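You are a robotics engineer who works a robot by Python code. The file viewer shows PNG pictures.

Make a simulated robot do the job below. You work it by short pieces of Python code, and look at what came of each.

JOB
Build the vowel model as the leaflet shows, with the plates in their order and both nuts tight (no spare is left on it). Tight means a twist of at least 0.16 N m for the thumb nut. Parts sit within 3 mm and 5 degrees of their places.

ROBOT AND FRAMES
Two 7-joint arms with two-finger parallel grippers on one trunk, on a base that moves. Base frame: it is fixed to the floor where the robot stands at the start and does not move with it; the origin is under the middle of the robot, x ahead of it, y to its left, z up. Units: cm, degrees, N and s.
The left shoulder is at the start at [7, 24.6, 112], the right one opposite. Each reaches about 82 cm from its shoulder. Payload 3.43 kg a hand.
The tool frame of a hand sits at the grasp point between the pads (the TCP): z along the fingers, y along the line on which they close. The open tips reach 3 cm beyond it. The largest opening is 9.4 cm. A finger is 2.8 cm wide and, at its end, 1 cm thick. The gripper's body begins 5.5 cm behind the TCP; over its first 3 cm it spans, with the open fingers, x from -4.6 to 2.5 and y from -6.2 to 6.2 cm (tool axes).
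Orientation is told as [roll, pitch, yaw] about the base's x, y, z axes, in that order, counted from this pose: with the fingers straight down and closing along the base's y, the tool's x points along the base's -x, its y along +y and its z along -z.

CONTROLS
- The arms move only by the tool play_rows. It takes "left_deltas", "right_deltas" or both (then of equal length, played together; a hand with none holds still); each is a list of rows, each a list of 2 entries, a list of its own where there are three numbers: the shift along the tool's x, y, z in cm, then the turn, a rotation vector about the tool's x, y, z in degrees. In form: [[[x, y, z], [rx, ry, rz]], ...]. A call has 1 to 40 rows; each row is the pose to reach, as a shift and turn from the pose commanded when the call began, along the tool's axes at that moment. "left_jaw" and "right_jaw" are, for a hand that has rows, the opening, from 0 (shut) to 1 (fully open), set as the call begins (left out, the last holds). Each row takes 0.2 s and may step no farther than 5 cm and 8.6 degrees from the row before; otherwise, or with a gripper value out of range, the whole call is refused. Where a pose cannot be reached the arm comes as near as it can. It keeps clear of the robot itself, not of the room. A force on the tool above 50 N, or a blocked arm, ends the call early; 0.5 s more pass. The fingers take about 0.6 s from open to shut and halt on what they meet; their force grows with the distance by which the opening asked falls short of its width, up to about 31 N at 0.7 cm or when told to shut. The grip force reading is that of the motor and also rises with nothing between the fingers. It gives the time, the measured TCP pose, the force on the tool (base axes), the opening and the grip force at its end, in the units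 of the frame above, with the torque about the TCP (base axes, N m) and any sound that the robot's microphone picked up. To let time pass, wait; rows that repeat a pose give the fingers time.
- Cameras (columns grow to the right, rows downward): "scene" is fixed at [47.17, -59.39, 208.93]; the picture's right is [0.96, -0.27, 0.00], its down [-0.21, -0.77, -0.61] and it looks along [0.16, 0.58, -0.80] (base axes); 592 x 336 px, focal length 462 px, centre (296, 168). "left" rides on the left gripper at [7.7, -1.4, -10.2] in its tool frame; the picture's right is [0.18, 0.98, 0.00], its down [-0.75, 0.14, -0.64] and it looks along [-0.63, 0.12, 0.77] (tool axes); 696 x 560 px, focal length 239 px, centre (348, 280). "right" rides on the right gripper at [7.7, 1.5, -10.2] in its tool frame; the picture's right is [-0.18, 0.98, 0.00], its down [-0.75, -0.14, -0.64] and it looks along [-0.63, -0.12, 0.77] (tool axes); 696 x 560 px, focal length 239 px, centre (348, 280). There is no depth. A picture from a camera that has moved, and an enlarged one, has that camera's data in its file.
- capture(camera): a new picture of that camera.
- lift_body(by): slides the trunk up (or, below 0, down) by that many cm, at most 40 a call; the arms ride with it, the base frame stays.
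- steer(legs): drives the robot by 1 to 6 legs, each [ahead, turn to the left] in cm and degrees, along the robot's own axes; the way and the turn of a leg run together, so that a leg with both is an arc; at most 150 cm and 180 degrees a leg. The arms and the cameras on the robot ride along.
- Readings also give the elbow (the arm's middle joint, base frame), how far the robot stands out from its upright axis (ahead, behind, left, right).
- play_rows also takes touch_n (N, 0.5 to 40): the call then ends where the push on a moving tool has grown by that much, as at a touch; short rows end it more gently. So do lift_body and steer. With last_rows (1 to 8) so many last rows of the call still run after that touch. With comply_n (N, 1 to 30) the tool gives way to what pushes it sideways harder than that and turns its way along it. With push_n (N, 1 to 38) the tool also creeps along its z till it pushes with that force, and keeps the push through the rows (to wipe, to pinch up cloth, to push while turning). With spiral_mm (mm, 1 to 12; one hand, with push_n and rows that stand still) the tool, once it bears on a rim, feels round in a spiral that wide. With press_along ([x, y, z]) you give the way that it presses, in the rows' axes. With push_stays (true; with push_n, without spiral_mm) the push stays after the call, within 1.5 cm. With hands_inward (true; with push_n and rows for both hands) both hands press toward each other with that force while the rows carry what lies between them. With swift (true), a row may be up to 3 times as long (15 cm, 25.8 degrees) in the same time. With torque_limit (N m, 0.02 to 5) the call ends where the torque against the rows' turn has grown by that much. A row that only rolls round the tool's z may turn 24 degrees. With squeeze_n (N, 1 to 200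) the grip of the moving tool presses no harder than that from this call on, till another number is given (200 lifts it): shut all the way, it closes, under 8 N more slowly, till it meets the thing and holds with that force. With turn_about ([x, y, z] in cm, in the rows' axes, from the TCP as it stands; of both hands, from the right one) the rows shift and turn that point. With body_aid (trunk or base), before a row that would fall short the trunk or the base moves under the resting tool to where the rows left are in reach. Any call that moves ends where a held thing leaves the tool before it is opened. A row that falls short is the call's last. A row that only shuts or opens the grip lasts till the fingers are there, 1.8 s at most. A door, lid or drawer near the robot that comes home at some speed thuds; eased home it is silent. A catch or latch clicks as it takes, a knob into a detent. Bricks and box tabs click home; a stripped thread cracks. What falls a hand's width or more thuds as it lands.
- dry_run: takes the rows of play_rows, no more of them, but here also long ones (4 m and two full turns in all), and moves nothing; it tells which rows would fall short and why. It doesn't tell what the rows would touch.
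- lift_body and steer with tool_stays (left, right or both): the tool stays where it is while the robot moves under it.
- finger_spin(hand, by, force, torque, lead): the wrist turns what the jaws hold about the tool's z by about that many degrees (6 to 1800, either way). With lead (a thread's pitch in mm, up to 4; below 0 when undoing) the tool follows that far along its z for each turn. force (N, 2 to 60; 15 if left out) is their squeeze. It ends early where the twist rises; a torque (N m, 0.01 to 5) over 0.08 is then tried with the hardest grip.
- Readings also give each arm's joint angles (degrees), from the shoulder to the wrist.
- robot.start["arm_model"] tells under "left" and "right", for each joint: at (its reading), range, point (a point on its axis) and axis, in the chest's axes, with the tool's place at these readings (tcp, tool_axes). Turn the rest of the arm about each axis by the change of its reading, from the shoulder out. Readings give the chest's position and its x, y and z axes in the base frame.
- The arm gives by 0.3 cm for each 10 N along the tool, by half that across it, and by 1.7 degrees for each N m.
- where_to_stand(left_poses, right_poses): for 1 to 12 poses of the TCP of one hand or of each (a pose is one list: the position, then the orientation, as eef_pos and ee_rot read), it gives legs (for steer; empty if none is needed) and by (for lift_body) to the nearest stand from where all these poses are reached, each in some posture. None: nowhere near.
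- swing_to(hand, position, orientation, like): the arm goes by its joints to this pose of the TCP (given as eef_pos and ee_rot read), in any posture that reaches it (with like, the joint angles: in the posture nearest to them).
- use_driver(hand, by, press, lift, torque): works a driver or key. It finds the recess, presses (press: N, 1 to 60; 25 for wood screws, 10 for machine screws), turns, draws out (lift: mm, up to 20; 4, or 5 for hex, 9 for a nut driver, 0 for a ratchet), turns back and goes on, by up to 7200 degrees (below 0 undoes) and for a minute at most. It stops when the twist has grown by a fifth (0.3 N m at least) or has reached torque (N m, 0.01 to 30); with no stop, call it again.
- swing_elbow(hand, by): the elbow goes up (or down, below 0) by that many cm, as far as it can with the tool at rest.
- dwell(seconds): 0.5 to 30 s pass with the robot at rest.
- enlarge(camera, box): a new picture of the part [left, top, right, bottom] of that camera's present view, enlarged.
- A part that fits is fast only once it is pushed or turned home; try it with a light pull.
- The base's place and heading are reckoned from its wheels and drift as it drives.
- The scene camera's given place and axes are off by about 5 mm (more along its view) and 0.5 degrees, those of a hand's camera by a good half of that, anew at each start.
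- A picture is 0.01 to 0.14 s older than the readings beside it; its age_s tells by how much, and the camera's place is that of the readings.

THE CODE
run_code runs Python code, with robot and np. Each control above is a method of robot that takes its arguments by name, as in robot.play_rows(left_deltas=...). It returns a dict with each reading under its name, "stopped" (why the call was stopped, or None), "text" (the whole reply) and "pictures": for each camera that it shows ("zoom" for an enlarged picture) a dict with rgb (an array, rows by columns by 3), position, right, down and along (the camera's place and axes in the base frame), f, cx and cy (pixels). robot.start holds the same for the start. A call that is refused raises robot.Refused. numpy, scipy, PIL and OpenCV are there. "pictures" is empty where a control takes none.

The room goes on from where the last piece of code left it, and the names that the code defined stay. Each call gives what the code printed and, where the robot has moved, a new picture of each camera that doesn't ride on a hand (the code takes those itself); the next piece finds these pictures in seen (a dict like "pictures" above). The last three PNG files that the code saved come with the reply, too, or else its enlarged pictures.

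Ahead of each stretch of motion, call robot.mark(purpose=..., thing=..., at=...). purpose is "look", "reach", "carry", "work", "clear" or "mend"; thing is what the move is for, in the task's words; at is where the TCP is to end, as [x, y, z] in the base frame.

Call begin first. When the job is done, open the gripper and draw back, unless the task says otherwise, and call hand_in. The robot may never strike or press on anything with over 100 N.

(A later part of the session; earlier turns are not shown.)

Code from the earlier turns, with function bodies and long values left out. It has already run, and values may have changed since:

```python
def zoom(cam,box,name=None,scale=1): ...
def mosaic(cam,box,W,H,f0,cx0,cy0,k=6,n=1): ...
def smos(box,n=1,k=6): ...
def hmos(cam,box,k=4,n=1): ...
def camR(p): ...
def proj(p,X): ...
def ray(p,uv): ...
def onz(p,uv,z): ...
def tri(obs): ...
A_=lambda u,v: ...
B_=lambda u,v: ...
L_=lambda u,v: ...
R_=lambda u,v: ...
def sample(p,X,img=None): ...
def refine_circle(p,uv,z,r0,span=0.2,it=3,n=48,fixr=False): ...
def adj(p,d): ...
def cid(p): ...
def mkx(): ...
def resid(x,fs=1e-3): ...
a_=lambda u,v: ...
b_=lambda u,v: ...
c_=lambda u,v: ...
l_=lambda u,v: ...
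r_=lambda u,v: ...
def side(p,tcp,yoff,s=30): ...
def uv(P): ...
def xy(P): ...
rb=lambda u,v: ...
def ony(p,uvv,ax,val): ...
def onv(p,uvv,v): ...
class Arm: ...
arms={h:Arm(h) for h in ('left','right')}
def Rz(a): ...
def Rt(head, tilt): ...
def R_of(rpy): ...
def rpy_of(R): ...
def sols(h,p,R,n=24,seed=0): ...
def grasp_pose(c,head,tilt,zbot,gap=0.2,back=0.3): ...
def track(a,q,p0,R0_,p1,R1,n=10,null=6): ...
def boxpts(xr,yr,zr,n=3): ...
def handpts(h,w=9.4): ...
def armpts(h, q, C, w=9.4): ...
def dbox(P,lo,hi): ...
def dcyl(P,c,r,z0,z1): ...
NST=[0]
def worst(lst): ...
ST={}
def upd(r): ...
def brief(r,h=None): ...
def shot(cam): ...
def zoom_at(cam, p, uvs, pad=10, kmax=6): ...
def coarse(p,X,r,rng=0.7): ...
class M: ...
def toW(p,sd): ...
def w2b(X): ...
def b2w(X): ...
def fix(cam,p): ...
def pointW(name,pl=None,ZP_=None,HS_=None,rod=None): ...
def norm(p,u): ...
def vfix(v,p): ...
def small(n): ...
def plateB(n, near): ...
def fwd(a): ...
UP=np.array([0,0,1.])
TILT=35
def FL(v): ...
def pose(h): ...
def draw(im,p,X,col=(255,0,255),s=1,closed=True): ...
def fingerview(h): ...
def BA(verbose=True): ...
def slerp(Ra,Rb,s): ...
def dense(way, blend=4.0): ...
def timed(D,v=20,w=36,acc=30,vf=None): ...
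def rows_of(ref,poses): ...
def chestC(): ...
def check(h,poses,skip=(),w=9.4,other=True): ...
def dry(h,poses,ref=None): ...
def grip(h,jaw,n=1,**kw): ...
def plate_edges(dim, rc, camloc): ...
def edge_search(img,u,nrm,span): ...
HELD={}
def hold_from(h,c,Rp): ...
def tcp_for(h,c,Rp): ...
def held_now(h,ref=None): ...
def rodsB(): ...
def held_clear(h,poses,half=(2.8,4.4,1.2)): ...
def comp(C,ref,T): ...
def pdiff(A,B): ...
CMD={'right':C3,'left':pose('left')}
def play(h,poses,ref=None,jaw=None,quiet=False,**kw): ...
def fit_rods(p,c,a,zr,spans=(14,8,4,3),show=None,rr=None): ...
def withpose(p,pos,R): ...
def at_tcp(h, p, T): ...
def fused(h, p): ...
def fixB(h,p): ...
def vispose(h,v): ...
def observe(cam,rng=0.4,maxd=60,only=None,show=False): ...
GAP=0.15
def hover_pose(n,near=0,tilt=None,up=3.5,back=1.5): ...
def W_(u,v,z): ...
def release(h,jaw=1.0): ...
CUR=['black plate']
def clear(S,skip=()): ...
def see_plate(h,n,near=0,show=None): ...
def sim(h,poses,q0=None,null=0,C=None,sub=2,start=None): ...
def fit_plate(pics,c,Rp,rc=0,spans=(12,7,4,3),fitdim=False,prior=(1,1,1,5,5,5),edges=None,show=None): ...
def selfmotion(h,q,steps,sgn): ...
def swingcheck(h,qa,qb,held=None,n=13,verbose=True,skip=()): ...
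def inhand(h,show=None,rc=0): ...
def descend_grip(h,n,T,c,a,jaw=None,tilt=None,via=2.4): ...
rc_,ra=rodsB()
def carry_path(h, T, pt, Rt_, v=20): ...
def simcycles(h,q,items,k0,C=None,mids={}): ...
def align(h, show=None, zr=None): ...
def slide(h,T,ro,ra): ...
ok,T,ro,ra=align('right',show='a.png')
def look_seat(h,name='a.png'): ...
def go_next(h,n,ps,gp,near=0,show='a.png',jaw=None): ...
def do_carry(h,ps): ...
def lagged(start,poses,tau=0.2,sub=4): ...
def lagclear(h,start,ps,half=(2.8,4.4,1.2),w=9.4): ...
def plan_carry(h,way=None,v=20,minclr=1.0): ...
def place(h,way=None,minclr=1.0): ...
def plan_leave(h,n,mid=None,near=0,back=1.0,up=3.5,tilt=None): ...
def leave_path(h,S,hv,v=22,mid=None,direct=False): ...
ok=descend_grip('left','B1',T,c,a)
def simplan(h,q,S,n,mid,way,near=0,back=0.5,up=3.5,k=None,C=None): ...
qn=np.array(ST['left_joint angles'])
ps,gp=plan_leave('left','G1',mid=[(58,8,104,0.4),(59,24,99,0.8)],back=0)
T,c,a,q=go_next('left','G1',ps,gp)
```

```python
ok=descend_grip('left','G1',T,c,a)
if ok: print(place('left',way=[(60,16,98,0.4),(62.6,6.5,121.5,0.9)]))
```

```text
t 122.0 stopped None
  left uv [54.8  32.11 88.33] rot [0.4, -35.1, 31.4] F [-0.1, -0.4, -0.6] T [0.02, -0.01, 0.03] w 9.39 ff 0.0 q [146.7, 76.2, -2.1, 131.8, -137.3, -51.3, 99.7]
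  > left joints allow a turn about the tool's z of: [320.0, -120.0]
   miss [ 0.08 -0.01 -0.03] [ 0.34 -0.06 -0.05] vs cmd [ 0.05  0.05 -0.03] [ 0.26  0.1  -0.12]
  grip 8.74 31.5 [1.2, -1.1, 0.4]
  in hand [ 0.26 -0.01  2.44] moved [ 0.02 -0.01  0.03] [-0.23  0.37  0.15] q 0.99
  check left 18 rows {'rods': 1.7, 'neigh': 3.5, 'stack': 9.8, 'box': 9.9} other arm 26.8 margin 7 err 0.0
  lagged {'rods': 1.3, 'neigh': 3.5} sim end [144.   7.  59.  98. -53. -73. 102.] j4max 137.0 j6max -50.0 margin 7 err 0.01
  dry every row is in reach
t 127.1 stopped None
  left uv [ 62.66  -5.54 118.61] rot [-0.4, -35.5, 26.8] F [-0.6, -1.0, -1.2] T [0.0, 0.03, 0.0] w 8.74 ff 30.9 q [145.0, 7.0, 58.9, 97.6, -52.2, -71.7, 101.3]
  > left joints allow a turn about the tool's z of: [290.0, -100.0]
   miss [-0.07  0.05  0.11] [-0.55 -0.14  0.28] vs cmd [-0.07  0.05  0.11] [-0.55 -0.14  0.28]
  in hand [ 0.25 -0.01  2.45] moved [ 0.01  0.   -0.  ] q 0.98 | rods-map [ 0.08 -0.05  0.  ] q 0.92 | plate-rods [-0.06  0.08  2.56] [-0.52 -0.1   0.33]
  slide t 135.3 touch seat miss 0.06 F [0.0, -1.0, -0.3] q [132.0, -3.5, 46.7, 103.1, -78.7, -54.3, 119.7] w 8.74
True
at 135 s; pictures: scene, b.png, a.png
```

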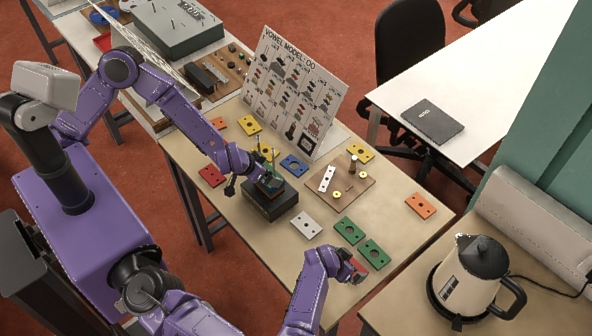

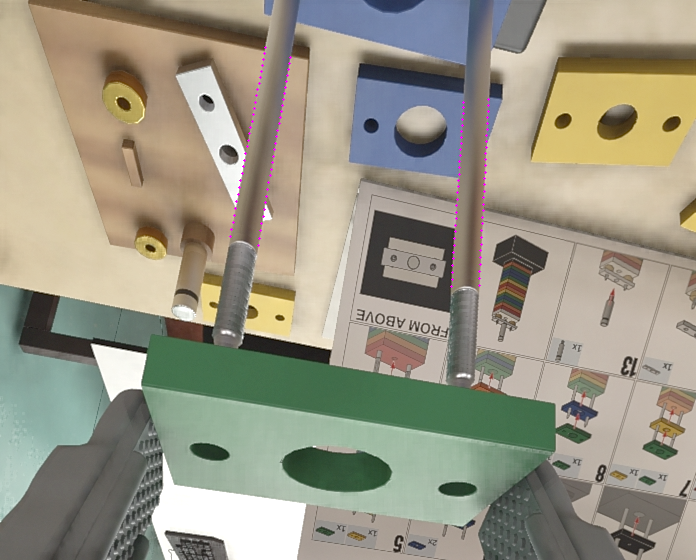

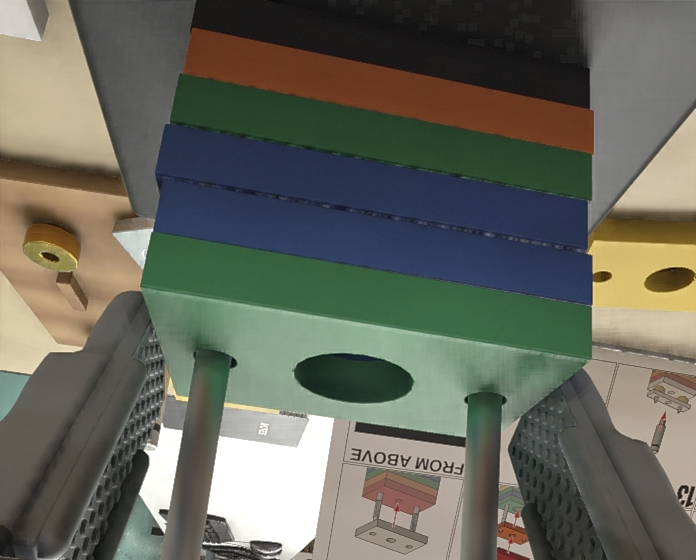

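```python
qn=np.array(ST['left_joint angles'])
for mid,way in (([(58,12,105,0.5)],[(70,9.5,102,0.4),(63,6.5,121.5,0.9)]),([(60,12,106,0.5),(70,11,102,0.9)],[(66,9,100,0.4),(62.6,6.5,121.5,0.9)])):
    q,S=simplan('left',qn,CMD['left'],'Y2',mid,way,k=7,back=1,up=4)
ps,gp=plan_leave('left','Y2',mid=[(58,12.5,105,0.5)],back=1,up=4)
```

```text
Y2 grasp [112.   8.  31.  87. -97. -44. 119.] top [148.   5.  55.  98. -49. -68.  98.] j4max 128.0 j6max -44.0 margin 16 err 0.0 {'box': 1.6, 'leaflet': 6.1}
Y2 grasp [112.   8.  31.  87. -97. -44. 119.] top [148.   5.  55.  98. -49. -68.  98.] j4max 126.0 j6max -44.0 margin 16 err 0.0 {'box': 1.6, 'leaflet': 6.1}
  check left 11 rows {'stack': 2.3, 'rods': 2.8, 'box': 3.0, 'table': 4.2, 'leaflet': 8.8} other arm 23.2 margin 15 err 0.0
  lagged {'stack': 1.9, 'rods': 2.1, 'box': 2.9, 'leaflet': 9.0} sim end [112.   8.  31.  87. -97. -44. 119.] j4max 129.0 j6max -44.0 margin 15 err 0.0
  at grasp {'box': 1.6, 'stack': 4.9, 'rods': 5.8, 'leaflet': 6.1}
  dry every row is in reach
at 135 s; pictures: scene
```

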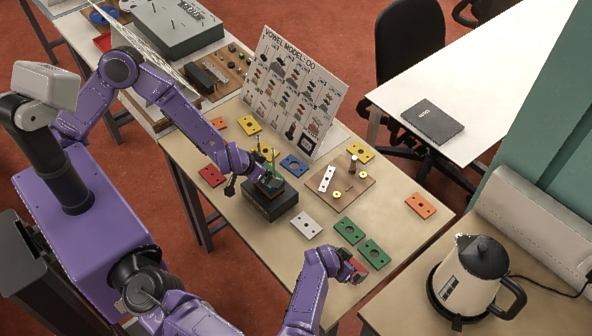

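```python
release('left'); NST[0]+=1
T,c,a,q=go_next('left','Y2',ps,gp); print(worst([clear(armpts('left',np.array(ST['left_joint angles']),chestC()))]))
```

```text
released 9.39 [0.0, 0.5, 0.1] None
t 139.0 stopped None
  left uv [72.79 10.21 92.43] rot [0.3, -35.2, 37.9] F [0.3, 0.3, 0.0] T [0.01, 0.0, -0.01] w 9.39 ff 0.1 q [118.5, 9.0, 31.7, 92.8, -92.8, -45.5, 116.9]
  > left joints allow a turn about the tool's z of: [290.0, -50.0]
   miss [0.04 0.07 0.1 ] [ 0.28 -0.14 -0.11] vs cmd [0.04 0.07 0.1 ] [ 0.28 -0.14 -0.11]
  plate Y2 off map [0.06 0.01 0.12] [0.12 0.38 0.26] q 0.97
{'box': 3.3, 'table': 4.4, 'stack': 5.0, 'rods': 5.7, 'leaflet': 8.8}
at 139 s; pictures: scene, a.png
```

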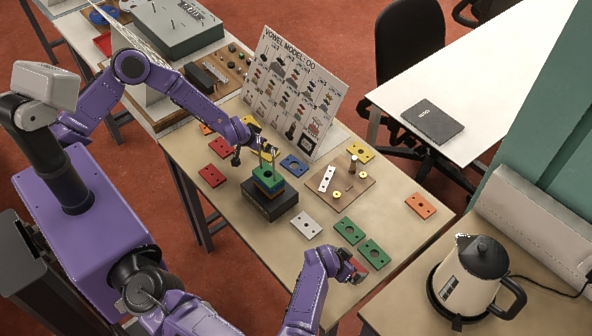

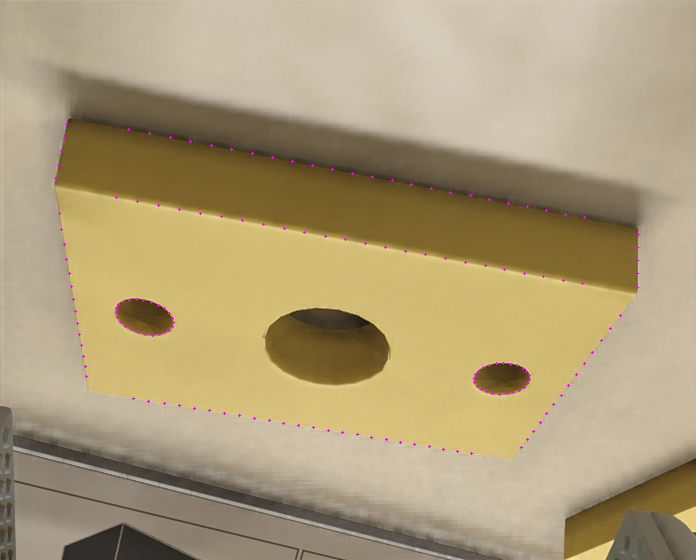

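```python
ok=descend_grip('left','Y2',T,c,a)
if ok: print(place('left',way=[(70,9.8,102,0.4),(63,6.5,121.5,0.9)]))
```

```text
t 141.2 stopped None
  left uv [73.81 10.27 88.39] rot [0.2, -35.1, 38.3] F [0.5, -0.3, 1.1] T [-0.01, -0.02, 0.01] w 9.39 ff 0.2 q [111.8, 7.1, 30.9, 86.9, -96.5, -44.1, 118.8]
  > left joints allow a turn about the tool's z of: [290.0, -50.0]
   miss [ 0.02 -0.09 -0.08] [ 0.18 -0.06 -0.03] vs cmd [0.05 0.04 0.03] [ 0.43 -0.18 -0.21]
  grip 8.74 31.3 [-0.5, 0.7, -0.1]
  in hand [ 0.28 -0.01  2.48] moved [ 0.02 -0.01 -0.02] [-0.15  0.39 -0.13] q 0.91
  check left 15 rows {'box': 1.7, 'rods': 1.7, 'stack': 4.7, 'leaflet': 6.2} other arm 26.9 margin 21 err 0.0
  lagged {'rods': 1.3, 'box': 1.5, 'stack': 4.7, 'leaflet': 4.9} sim end [149.   4.  55.  98. -49. -67.  98.] j4max 111.0 j6max -44.0 margin 17 err 0.0
  dry every row is in reach
t 145.5 stopped None
  left uv [ 62.62  -5.42 118.66] rot [0.1, -35.3, 26.5] F [0.3, -0.4, -0.2] T [0.0, 0.01, -0.02] w 8.74 ff 30.9 q [148.6, 4.8, 55.4, 97.6, -48.9, -67.8, 98.2]
  > left joints allow a turn about the tool's z of: [290.0, -100.0]
   miss [-0.11  0.17  0.11] [-0.07  0.09 -0.  ] vs cmd [-0.11  0.17  0.11] [-0.07  0.09 -0.  ]
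  in hand [ 0.28 -0.01  2.47] moved [0. 0. 0.] q 0.98 | rods-map [0.   0.01 0.  ] q 0.86 | plate-rods [-0.09  0.11  2.6 ] [-0.01  0.11  0.05]
  slide t 153.3 touch seat miss 0.04 F [0.1, -1.1, 0.8] q [138.2, -7.5, 43.5, 103.3, -73.0, -48.0, 116.4] w 8.74
True
at 153 s; pictures: scene, b.png, a.png
```

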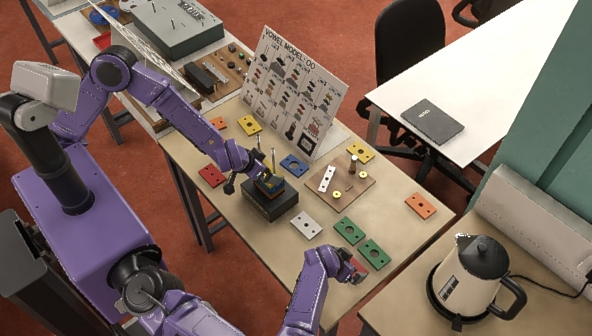

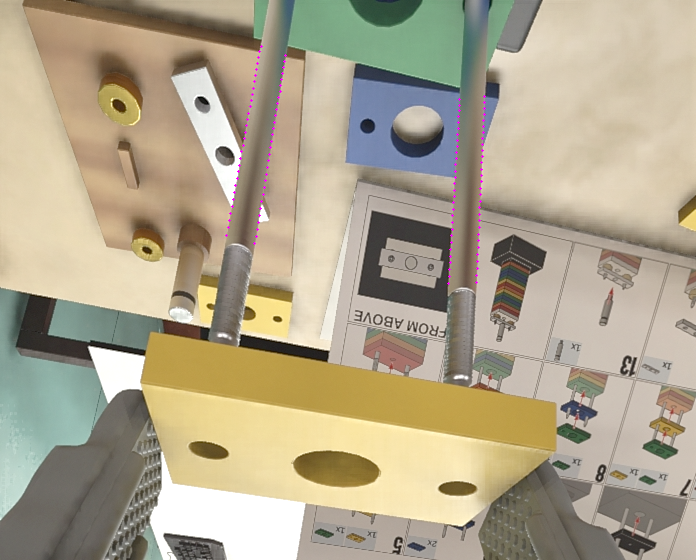

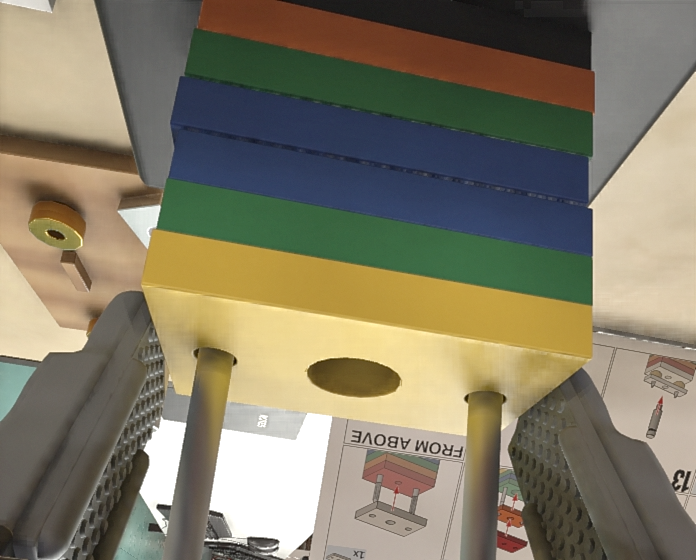

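```python
qn=np.array(ST['left_joint angles'])
for mid,way in (([(58,14,104,0.3)],[(66,22,100,0.5),(62.6,6.5,121.5,0.95)]),([(58,14,106,0.1),(64,28,100,0.5)],[(67,27,98,0.7),(62.6,6.5,121.5,1.0)])):
    q,S=simplan('left',qn,CMD['left'],'O1',mid,way,near=80,k=9,back=1,up=4)
    q,S=simplan('left',q,S,'Y1',[(58,14,107,0.5)],[(72,18,102,0.4),(63,6.5,121.5,0.9)],k=10,back=1,up=4)
ps,gp=plan_leave('left','O1',mid=[(58,14,106,0.1),(64,28,100,0.5)],near=80,back=1,up=4)
Q,E=sim('left',ps+[gp]); print(Q.round())
```

```text
O1 grasp [118.   6.   7.  87. -55. -54. 146.] top [152.   2.  51.  97. -45. -63.  94.] j4max 128.0 j6max -43.0 margin 10 err 0.0 {'neigh': 6.5, 'box': 9.8, 'leaflet': 9.9}
Y1 grasp [116.  17.  11.  84. -96.  -6.  74.] top [160.  -5.  44.  97. -33. -54.  84.] j4max 132.0 j6max -5.0 margin 4 err 0.0 {'leaflet': 3.5}
O1 grasp [118.   9.  10.  87. -58. -57. 148.] top [154.   0.  49.  97. -42. -61.  92.] j4max 132.0 j6max -39.0 margin 9 err 0.0 {'neigh': 6.5, 'box': 9.8, 'leaflet': 9.9}
Y1 grasp [ 117.   14.    8.   84. -103.   -2.   83.] top [ 169.  -22.   19.   96. -163.   43.  171.] j4max 132.0 j6max 51.0 margin 1 err 6.7 {'leaflet': 3.5}
  check left 17 rows {'stack': 2.3, 'rods': 2.9, 'table': 4.2, 'neigh': 7.4, 'box': 9.6} other arm 23.2 margin 12 err 0.0
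  lagged {'stack': 2.0, 'rods': 2.2, 'neigh': 7.4, 'box': 9.5} sim end [118.   9.  10.  87. -58. -57. 148.] j4max 132.0 j6max -45.0 margin 12 err 0.01
  at grasp {'neigh': 6.5, 'leaflet': 9.9}
  dry every row is in reach
[[138.  -8.  44. 103. -73. -48. 116.]
 [139.  -7.  44. 104. -73. -48. 117.]
 [142.  -7.  45. 108. -72. -49. 119.]
 [146.  -6.  47. 112. -71. -50. 121.]
 [150.  -1.  46. 120. -72. -49. 123.]
 [153.   4.  42. 125. -75. -47. 123.]
 [155.  10.  37. 129. -79. -46. 121.]
 [157.  15.  31. 131. -82. -45. 120.]
 [157.  18.  25. 132. -85. -45. 121.]
 [156.  19.  20. 130. -87. -45. 123.]
 [153.  19.  16. 126. -87. -45. 127.]
 [149.  18.  14. 122. -86. -46. 130.]
 [146.  16.  13. 118. -83. -48. 134.]
 [142.  15.  12. 114. -78. -49. 137.]
 [138.  13.  12. 109. -73. -51. 140.]
 [133.  12.  11. 103. -68. -54. 142.]
 [129.  10.  11.  98. -62. -57. 145.]
 [126.  10.  11.  94. -58. -59. 146.]
 [124.   9.  11.  91. -56. -60. 147.]
 [124.   9.  11.  90. -55. -61. 147.]
 [118.   9.  10.  87. -58. -57. 148.]]
at 153 s; pictures: scene
```

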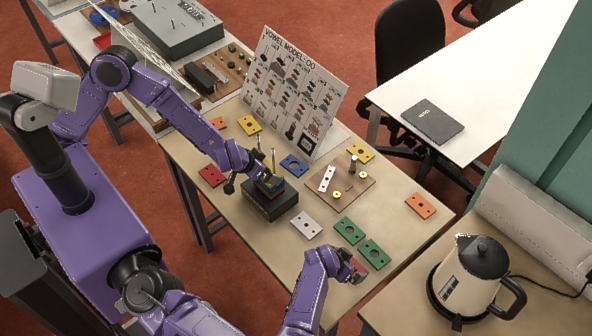

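```python
ps,gp=plan_leave('left','O1',mid=[(58,14,104,0.3)],near=80,back=1,up=4)
release('left'); NST[0]+=1
CUR[0]='orange plate'; robot.mark(purpose='reach',thing=CUR[0],at=FL(gp[0])); r=play('left',ps)
CUR[0]='red plate'; T,c,a,q=see_plate('right','R3',show='a.png')
```

```text
check left 15 rows {'stack': 2.3, 'rods': 2.9, 'table': 4.2, 'neigh': 7.5, 'box': 9.6} other arm 23.2 margin 16 err 0.0
  lagged {'stack': 1.9, 'rods': 2.1, 'neigh': 7.6, 'box': 9.4} sim end [118.   6.   7.  87. -55. -54. 146.] j4max 128.0 j6max -48.0 margin 15 err 0.0
  at grasp {'neigh': 6.5, 'leaflet': 9.9}
  dry every row is in reach
released 9.41 [0.3, -0.7, 0.3] None
t 157.7 stopped None
  left uv [67.5  30.53 92.2 ] rot [-0.1, -35.2, 103.3] F [-0.3, -0.6, -0.3] T [0.03, -0.03, 0.03] w 9.41 ff 0.0 q [124.3, 5.8, 8.5, 90.5, -52.1, -57.4, 145.6]
  > left joints allow a turn about the tool's z of: [330.0, -50.0]
   miss [-0.01 -0.03 -0.13] [ 0.18 -0.12  0.09] vs cmd [-0.01 -0.03 -0.13] [ 0.18 -0.12  0.09]
  plate R3 off map [0.02 0.03 0.05] [0.   0.42 0.01] q 0.99
at 158 s; pictures: scene, a.png
```

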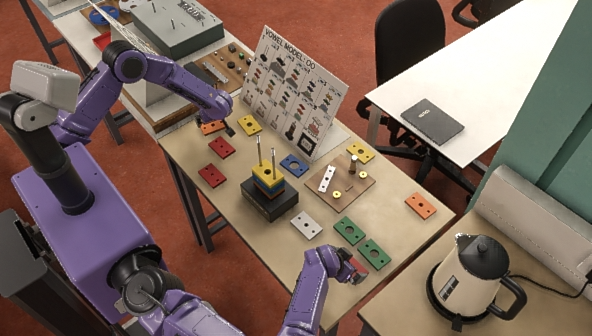

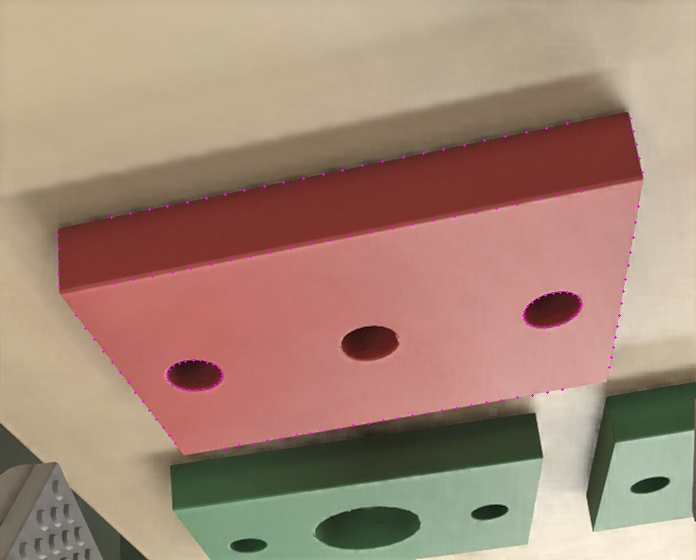

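```python
ok=descend_grip('right','R3',T,c,a)
if ok: ok=place('right',way=[(63,-24,100,0.5),(62.5,-17.5,121.5,0.9)]); print(ok)
if ok:
    qn=np.array(ST['right_joint angles'])
    q,S=simplan('right',qn,CMD['right'],'G3',[(58,-23,107,0.5)],[(67,-23,100,0.5),(62.5,-17.5,121.5,0.9)],k=11,back=1.5)
    ps,gp=plan_leave('right','G3',mid=[(58,-23,107,0.5)],back=1.5)
```

```text
t 159.8 stopped None
  right uv [ 65.31 -40.04  88.47] rot [0.1, -34.9, 26.2] F [-0.6, -1.1, -0.1] T [-0.02, 0.01, -0.02] w 9.41 ff 0.0 q [104.9, 74.1, 47.0, 108.8, -117.6, -42.0, 67.4]
  > right joints allow a turn about the tool's z of: [100.0, -300.0]
   miss [-0.03  0.09  0.07] [0.08 0.1  0.29] vs cmd [-0.08  0.13  0.11] [0.15 0.22 0.63]
  grip 8.77 31.0 [-0.2, -0.1, 0.3]
  in hand [ 0.31 -0.01  2.49] moved [ 0.   -0.01 -0.04] [-0.1   0.14 -0.23] q 0.97
  check right 17 rows {'rods': 1.8, 'stack': 7.2, 'box': 8.8} other arm 14.7 margin 18 err 0.0
  lagged {'rods': 1.3, 'stack': 7.6, 'box': 9.4} sim end [133.  24.  70. 106. -63. -85. 104.] j4max 126.0 j6max -42.0 margin 18 err 0.0
  dry every row is in reach
t 164.5 stopped None
  right uv [ 62.81  -5.64 118.54] rot [-0.4, -35.3, 26.5] F [0.5, -0.3, -0.4] T [0.01, 0.05, 0.03] w 8.77 ff 30.8 q [133.5, 24.3, 69.9, 106.6, -62.8, -85.1, 104.4]
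  > right joints allow a turn about the tool's z of: [100.0, -290.0]
   miss [ 0.06 -0.05 -0.04] [-0.42 -0.16 -0.4 ] vs cmd [ 0.06 -0.05 -0.04] [-0.42 -0.16 -0.4 ]
  in hand [ 0.31 -0.01  2.5 ] moved [ 0.   -0.   -0.01] q 0.97 | rods-map [0.01 0.01 0.  ] q 0.86 | plate-rods [-0.03 -0.06  2.41] [-0.33  0.01 -0.31]
  slide t 171.7 touch seat miss 0.08 F [0.9, 0.1, 1.5] q [119.4, 21.7, 60.6, 112.8, -88.3, -73.9, 116.7] w 8.77
True
G3 grasp [ 102.   48.   48.   94. -112.  -42.   81.] top [137.  23.  66. 106. -61. -80. 102.] j4max 134.0 j6max -42.0 margin 10 err 0.0 {'board': 1.2, 'box': 7.6}
  check right 12 rows {'stack': 2.3, 'rods': 2.9, 'board': 3.0, 'table': 3.7, 'box': 9.4} other arm 13.4 margin 10 err 0.0
  lagged {'stack': 2.2, 'rods': 2.5, 'board': 3.1, 'box': 9.2} sim end [ 102.   48.   48.   94. -112.  -42.   81.] j4max 134.0 j6max -42.0 margin 10 err 0.01
  at grasp {'board': 1.2}
  dry every row is in reach
at 172 s; pictures: scene, b.png, a.png
```

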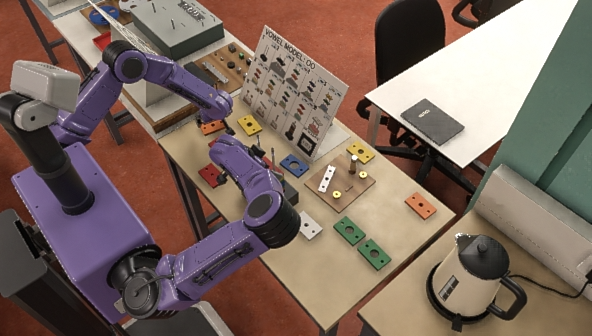

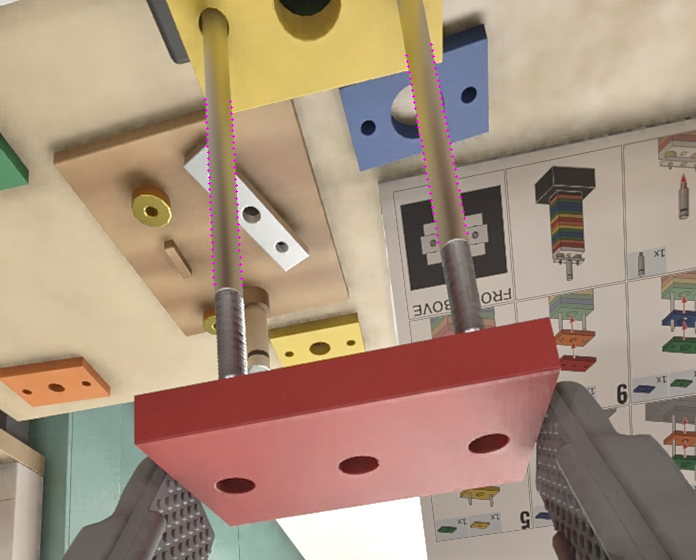

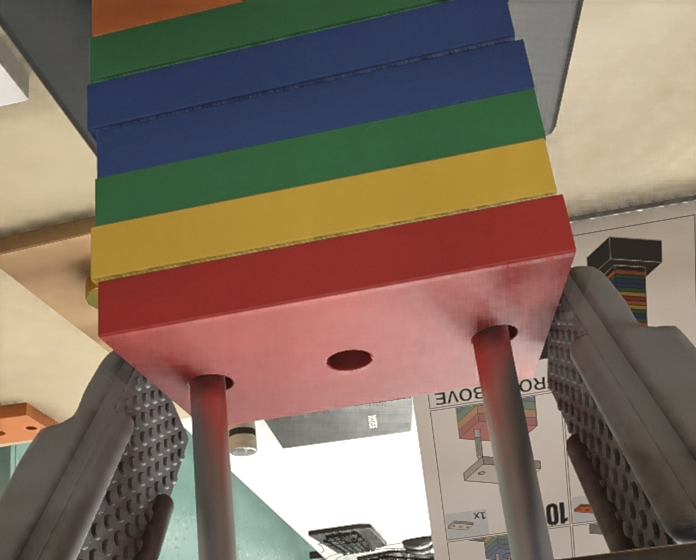

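```python
release('right'); NST[0]+=1
CUR[0]='green plate'; robot.mark(purpose='reach',thing=CUR[0],at=FL(gp[0])); r=play('right',ps)
CUR[0]='orange plate'; T,c,a,q=see_plate('left','O1',near=80,show='a.png')
```

```text
released 9.39 [0.8, 0.3, -0.4] None
t 175.6 stopped None
  right uv [ 72.16 -30.97  91.7 ] rot [0.0, -35.2, 25.2] F [-0.4, 0.1, 0.5] T [0.03, -0.03, 0.01] w 9.39 ff 0.1 q [109.4, 50.9, 45.2, 100.5, -109.4, -45.1, 81.3]
  > right joints allow a turn about the tool's z of: [90.0, -330.0]
   miss [ 0.01 -0.08 -0.13] [-0.  -0.2  0.1] vs cmd [ 0.01 -0.08 -0.13] [-0.  -0.2  0.1]
  plate O1 off map [0.01 0.08 0.03] [0.08 0.18 0.16] q 0.79
at 176 s; pictures: scene, a.png
```

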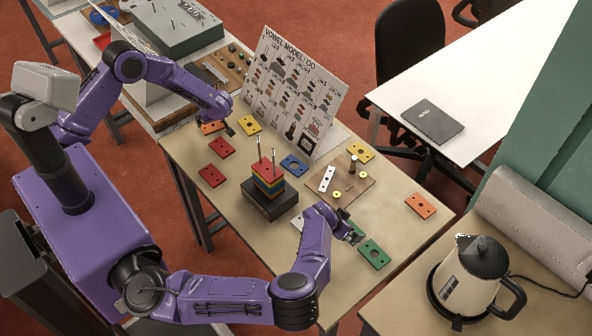

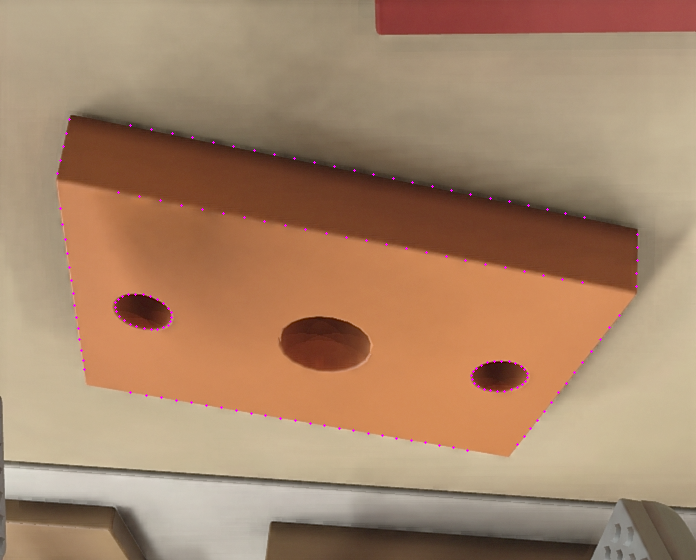

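```python
ok=descend_grip('left','O1',T,c,a)
if ok:
    ok,ps=plan_carry('left',way=[(66,22,100,0.5),(62.6,6.5,121.5,0.95)]); print(ok)
if ok:
    ok=do_carry('left',ps); qn=np.array(ST['left_joint angles']); C=chestC()
    sm=selfmotion('left',qn,8,1); S9=grasp_pose(rc_,ra,TILT,M.rod[4]+1.2*8,gap=GAP)
    for row in sm[[1,3,5]]:
        print(row.round()); Q,E=sim('left',timed(dense([CMD['left'],S9])),row[:7]); simplan('left',Q[-1],S9,'Y1',[(58,14,107,0.5)],[(72,18,102,0.4),(63,6.5,121.5,0.9)],k=10,back=1,up=4)
    print(uv(ST['left_elbow']))
```

```text
t 177.8 stopped None
  left uv [67.82 31.62 88.3 ] rot [-0.2, -35.2, 103.3] F [-0.2, -0.8, -0.1] T [0.0, -0.01, -0.01] w 9.41 ff 0.2 q [118.4, 4.9, 6.4, 86.9, -54.2, -53.5, 146.0]
  > left joints allow a turn about the tool's z of: [330.0, -60.0]
   miss [ 0.09  0.02 -0.08] [ 0.16 -0.2  -0.13] vs cmd [ 0.11  0.03 -0.16] [ 0.28 -0.44 -0.12]
  grip 8.74 31.1 [-0.6, 1.1, 0.7]
  in hand [ 0.27 -0.01  2.46] moved [ 0.01 -0.01  0.  ] [0.26 0.28 0.12] q 0.81
  check left 19 rows {'rods': 1.7, 'neigh': 6.4, 'leaflet': 9.9} other arm 16.9 margin 11 err 0.0
  lagged {'rods': 1.3, 'neigh': 5.5, 'leaflet': 9.8} sim end [153.   1.  51.  98. -44. -62.  94.] j4max 116.0 j6max -46.0 margin 10 err 0.01
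  dry every row is in reach
True
t 183.2 stopped None
  left uv [ 62.82  -5.6  118.68] rot [-0.5, -34.8, 26.6] F [0.4, 0.3, -0.2] T [-0.05, -0.02, 0.03] w 8.74 ff 30.1 q [152.1, 1.9, 51.4, 97.1, -44.3, -62.7, 93.6]
  > left joints allow a turn about the tool's z of: [290.0, -100.0]
   miss [ 0.09 -0.03  0.15] [-0.15  0.48  0.  ] vs cmd [ 0.09 -0.03  0.15] [-0.15  0.48  0.  ]
[144.   8.  60.  97. -52. -73. 101.  37.  23. 142.   0.]
Y1 grasp [109.  33.  32.  83. -97. -23.  65.] top [150.   3.  53.  97. -46. -65.  96.] j4max 132.0 j6max -23.0 margin 12 err 0.0 {'leaflet': 3.5, 'neigh': 5.6}
[134.  12.  69.  97. -59. -84. 107.  40.  25. 139.   0.]
Y1 grasp [ 101.   41.   46.   83. -101.  -32.   62.] top [140.   9.  63.  97. -55. -77. 104.] j4max 132.0 j6max -32.0 margin 12 err 0.0 {'neigh': 3.3, 'leaflet': 3.5}
[124.  15.  80.  97. -63. -95. 112.  42.  26. 135.   0.]
Y1 grasp [  92.   46.   62.   83. -103.  -41.   58.] top [130.  13.  74.  97. -61. -89. 110.] j4max 132.0 j6max -41.0 margin 12 err 0.0 {'neigh': 2.9, 'leaflet': 3.5}
[ 33.587  20.708 144.4  ]
at 183 s; pictures: scene, 399_zoom.png
```

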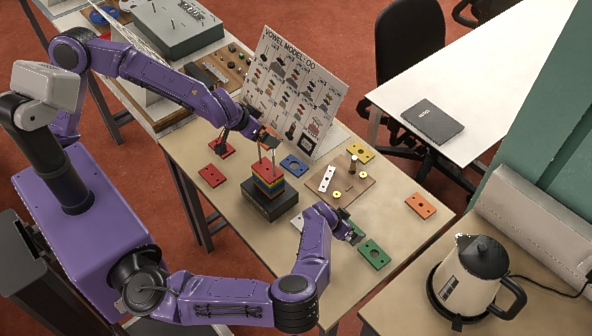

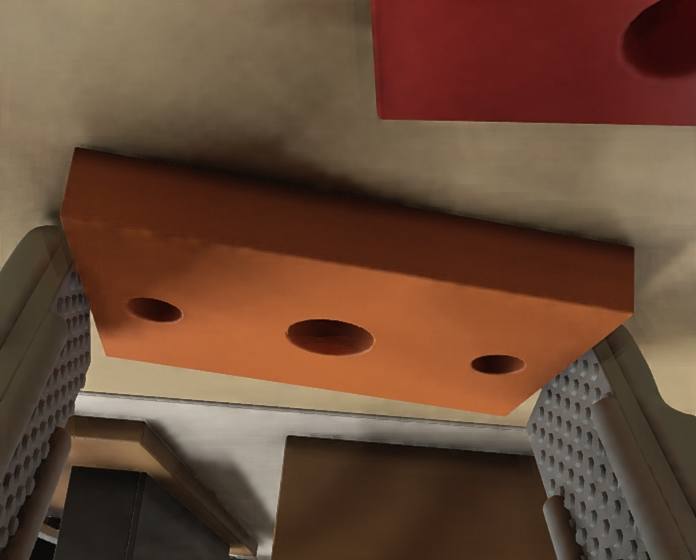

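```python
r=robot.swing_elbow(hand='left',by=-7); brief(r,'left'); print(uv(r['left_elbow']))
ok,T,ro,ra=align('left',show='b.png'); print(ok)
if ok:
    ok=slide('left',T,ro,ra); look_seat('left'); print(ok)
    ps,gp=plan_leave('left','Y1',mid=[(58,14,107,0.5)],back=1.5,up=3.5)
```

```text
t 184.4 stopped None
  left uv [ 62.84  -5.47 118.55] rot [-0.4, -34.8, 26.7] F [0.0, -1.3, 0.1] T [-0.02, 0.03, -0.02] w 8.74 ff 31.1 q [131.1, 13.2, 72.5, 97.1, -60.3, -87.4, 108.8]
[ 40.703  25.778 138.04 ]
  in hand [ 0.27 -0.01  2.45] moved [-0.   -0.    0.01] q 0.97 | rods-map [-0.02  0.04  0.  ] q 0.87 | plate-rods [0.09 0.05 2.64] [0.01 0.65 0.22]
True
  slide t 191.2 touch seat miss 0.07 F [-0.2, -0.2, 0.4] q [120.4, 9.5, 62.7, 103.7, -81.3, -75.9, 120.3] w 8.74
True
  check left 13 rows {'stack': 2.5, 'rods': 3.1, 'neigh': 3.7, 'table': 3.7, 'leaflet': 6.5} other arm 14.1 margin 12 err 0.0
  lagged {'stack': 2.1, 'rods': 2.3, 'leaflet': 6.6} sim end [  99.   43.   51.   84. -102.  -35.   62.] j4max 132.0 j6max -35.0 margin 12 err 0.0
  at grasp {'neigh': 2.8, 'leaflet': 3.5}
  dry every row is in reach
at 191 s; pictures: scene, b.png, a.png
```

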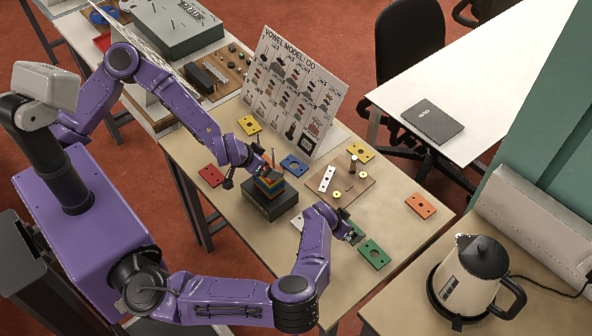

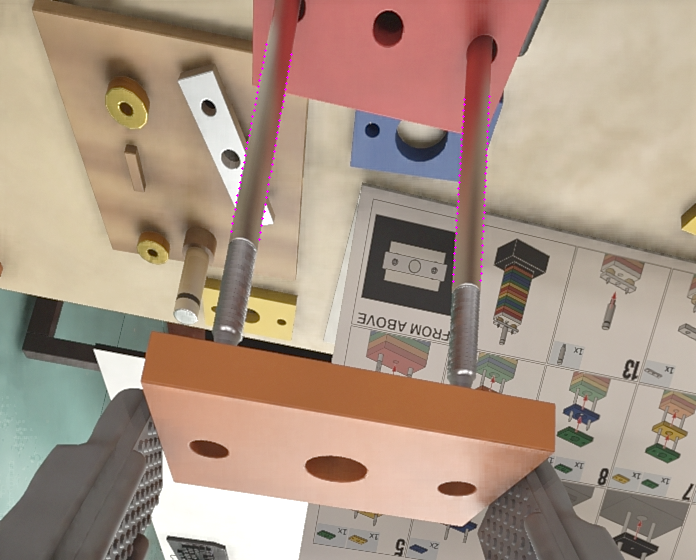

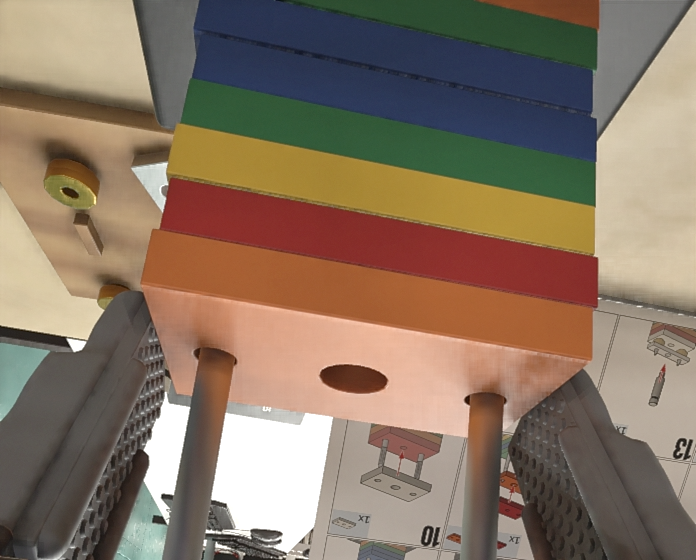

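```python
release('left'); NST[0]+=1
T,c,a,q=go_next('left','Y1',ps,gp); print(uv(ST['left_elbow']))
```

```text
released 9.4 [-0.4, -0.8, 0.4] None
t 195.4 stopped None
  left uv [75.75 24.69 91.55] rot [0.0, -35.2, 18.0] F [0.4, -0.7, 0.3] T [0.0, 0.01, 0.03] w 9.4 ff 0.1 q [104.3, 47.0, 49.9, 90.5, -100.5, -38.7, 61.8]
  > left joints allow a turn about the tool's z of: [310.0, -110.0]
   miss [ 0.16  0.16 -0.28] [-0.03 -0.2  -0.07] vs cmd [ 0.16  0.16 -0.28] [-0.03 -0.2  -0.07]
  plate Y1 off map [ 0.12 -0.03  0.01] [0.07 0.21 0.16] q 0.98
[ 39.667  41.817 122.89 ]
at 195 s; pictures: scene, a.png
```

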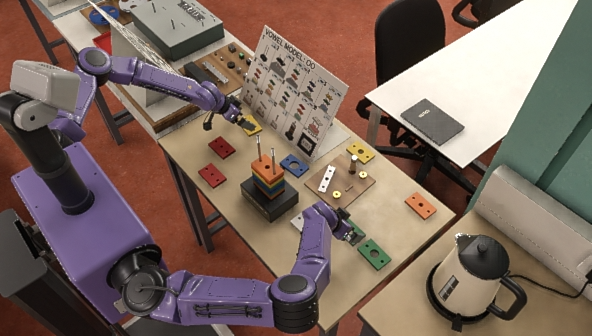

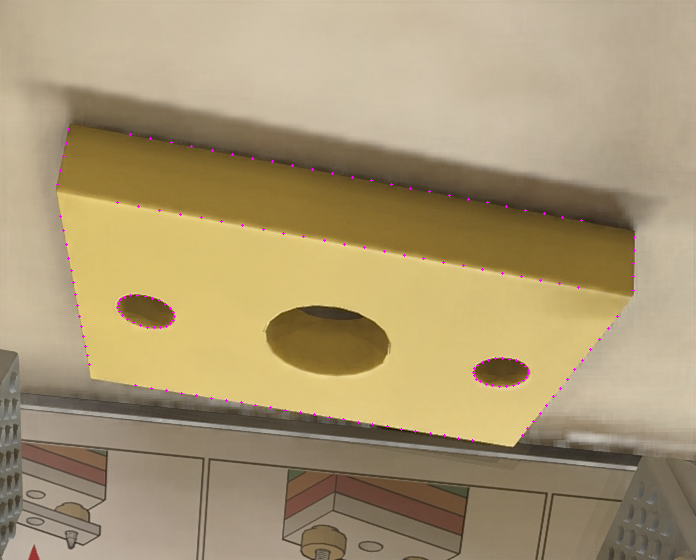

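```python
ok=descend_grip('left','Y1',T,c,a)
if ok: print(place('left',way=[(71,17,101,0.4),(63,6.5,121.5,0.9)]))
```

```text
t 197.4 stopped None
  left uv [77.27 24.19 88.39] rot [0.0, -35.2, 18.0] F [-0.1, 0.4, 0.2] T [0.0, 0.03, 0.01] w 9.4 ff 0.1 q [99.5, 42.1, 49.5, 83.6, -101.7, -34.2, 61.4]
  > left joints allow a turn about the tool's z of: [310.0, -110.0]
   miss [ 0.08 -0.11  0.04] [-0.03 -0.2  -0.23] vs cmd [ 0.18  0.03 -0.16] [-0.07 -0.39 -0.34]
  grip 8.75 31.4 [0.1, 0.3, 0.9]
  in hand [ 0.33 -0.01  2.43] moved [-0.05 -0.01 -0.01] [0.06 0.37 0.28] q 0.95
  check left 17 rows {'rods': 1.7, 'neigh': 3.1, 'leaflet': 3.6, 'stack': 9.2} other arm 17.1 margin 31 err 0.0
  lagged {'rods': 1.3, 'leaflet': 1.9, 'stack': 9.2} sim end [138.  11.  65.  98. -57. -79. 105.] j4max 113.0 j6max -34.0 margin 29 err 0.0
  dry every row is in reach
t 202.3 stopped None
  left uv [ 62.91  -5.43 118.65] rot [-0.2, -35.7, 26.3] F [0.5, 0.0, -0.7] T [0.03, 0.04, 0.04] w 8.75 ff 30.8 q [137.8, 10.8, 66.1, 97.5, -57.3, -80.0, 105.5]
  > left joints allow a turn about the tool's z of: [300.0, -100.0]
   miss [0.12 0.14 0.11] [-0.1  -0.33  0.03] vs cmd [0.12 0.14 0.11] [-0.1  -0.33  0.03]
  in hand [ 0.33 -0.01  2.43] moved [-0.  0. -0.] q 0.98 | rods-map [0.12 0.01 0.  ] q 0.95 | plate-rods [-0.    0.06  2.61] [-0.13 -0.13 -0.01]
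  slide t 208.6 touch seat miss -0.05 F [0.3, 0.2, 1.0] q [128.8, 5.7, 56.8, 103.5, -76.3, -67.5, 117.3] w 8.75
True
at 209 s; pictures: scene, b.png, a.png
```

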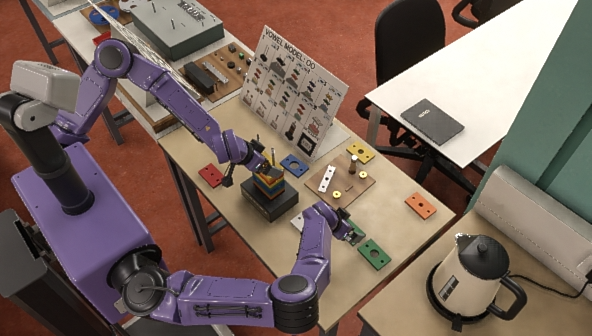

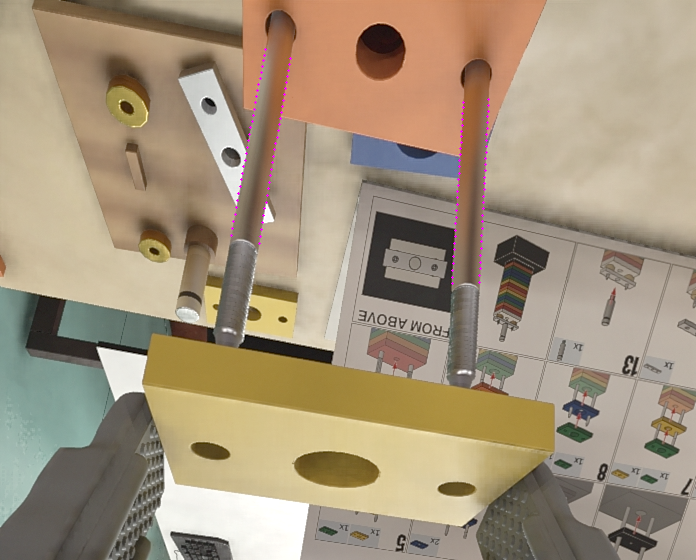

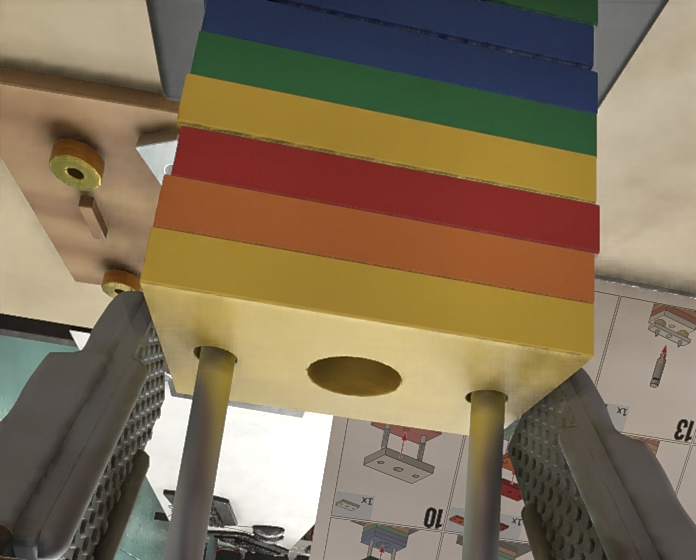

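```python
def grasp_pose(c,head,tilt,zbot,gap=0.2,back=0.3):
    t=np.radians(tilt); R=Rt(head,tilt)
    if tilt<25: off=2.6*np.sin(t)
    else: off=(1/np.tan(t)-np.tan(t))/3*0.9+back-(1.3*np.cos(t)-3*np.sin(t))*1.0
    return np.array([c[0],c[1],zbot+gap+3*np.cos(t)+1.3*np.sin(t)])-fwd(head)*off,R
DRV=16.0; F=fwd(25.5)*DRV
cB,aB=plateB('B2',0); gB=grasp_pose(cB,aB-90,0,M.ZP-1.2,gap=0.25)
wait=(W_(78.3-DRV,15,101),gB[1]); S=CMD['left']; u0=uv(S[0])
ps=timed(dense([S,(W_(u0[0]-6.5,u0[1],u0[2]+3),S[1],3),(W_(58,8,108),slerp(S[1],wait[1],0.35),6),wait]),v=22)
NST[0]+=1; check('left',ps[2:]); hd=HELD.pop('left'); print(lagclear('left',S,ps)); HELD['left']=hd; NST[0]-=1
Q,E=sim('left',ps); print(Q.round()[::3],E.max()); dry('left',ps,S)
CB=chestC()+[DRV,0,0]; NST[0]=11
hvB=(gB[0]+UP*4,gB[1]); p1=timed(dense([(wait[0]+F,wait[1]),(hvB[0]+UP*2+W_(0,3,0),hvB[1]),hvB]))+[gB]; Q1,E1=sim('left',p1,Q[-1],C=CB); print(Q1[-1].round(),E1.max(),worst([clear(armpts('left',x,CB,6.8),skip=('table',)) for x in Q1]))
topB=grasp_pose(rc_,ra-90,0,rc_[2]+1.3,gap=0.25); p2=timed(dense([gB,(gB[0]+UP*6,gB[1],4),(W_(74,-2.5,121),topB[1],6),topB])); Q2,E2=sim('left',p2,Q1[-1],C=CB); print(Q2[-1].round(),E2.max(),worst([clear(armpts('left',x,CB,5.6),skip=('table',)) for x in Q2]))
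NST[0]=9
```

```text
check left 16 rows {'stack': 2.1, 'rods': 2.8, 'neigh': 6.7} other arm 14.3 margin 21 err 0.0
{'stack': 0.2, 'rods': 1.1}
[[129.   6.  57. 104. -76. -68. 117.]
 [135.   7.  59. 112. -73. -70. 122.]
 [134.  30.  58. 123. -72. -69.  91.]
 [129.  42.  58. 121. -65. -71.  56.]
 [122.  45.  60. 114. -57. -78.  27.]
 [116.  43.  61. 105. -50. -86.   3.]
 [114.  42.  61. 101. -48. -90.  -5.]] 0.009477563670045265
  dry: every row is in reach
[ 97.  13.  61.  82. -58. -75.   2.] 0.0016004541024496868 {'leaflet': 0.7, 'neigh': 3.6, 'box': 3.7, 'board': 5.1, 'stack': 5.4, 'rods': 6.8}
[ 134.   16.   77.  102.  -17. -101.   21.] 0.008336179592047724 {'leaflet': 1.3, 'rods': 2.3, 'box': 4.1, 'board': 5.1, 'stack': 5.4}
at 209 s; pictures: scene
```

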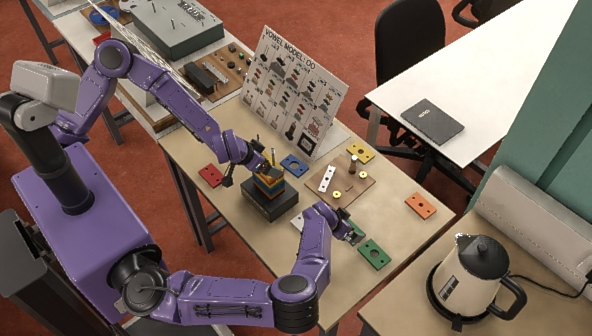

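```python
release('left'); NST[0]+=1
CUR[0]='blue plate'; robot.mark(purpose='reach',thing=CUR[0],at=FL(gB[0])); r=play('left',ps); print(uv(r['left_elbow']))
CUR[0]='green plate'; T,c,a,q=see_plate('right','G3',show='a.png'); T4,c4,a4,q4=see_plate('right','G4',show='b.png')
for sx in (-1,1):
    X=c4+np.array([sx*2.8,4.4,0])@Rz(a4).T; print('gap',((X-c)@Rz(a)).round(2))
```

```text
released 9.42 [1.8, -0.9, 0.2] None
t 213.2 stopped None
  left uv [ 62.08  15.17 100.93] rot [-0.4, -0.3, -58.6] F [0.7, 0.5, 0.1] T [0.01, 0.01, 0.0] w 9.42 ff 0.1 q [114.5, 41.4, 60.7, 101.0, -47.3, -89.1, -5.4]
  > left joints allow a turn about the tool's z of: [180.0, -240.0]
   miss [-0.22  0.17 -0.07] [-0.34  0.37  0.05] vs cmd [-0.22  0.17 -0.07] [-0.34  0.37  0.05]
[ 40.125  39.271 127.72 ]
  plate G3 off map [-0.05 -0.01 -0.01] [0.06 0.54 0.11] q 0.99
  plate G4 off map [-0.02 -0.05 -0.04] [-0.16  0.48 -0.26] q 0.96
gap [-2.56 -6.01 -0.03]
gap [ 3.03 -6.27 -0.03]
at 213 s; pictures: scene, a.png, b.png
```

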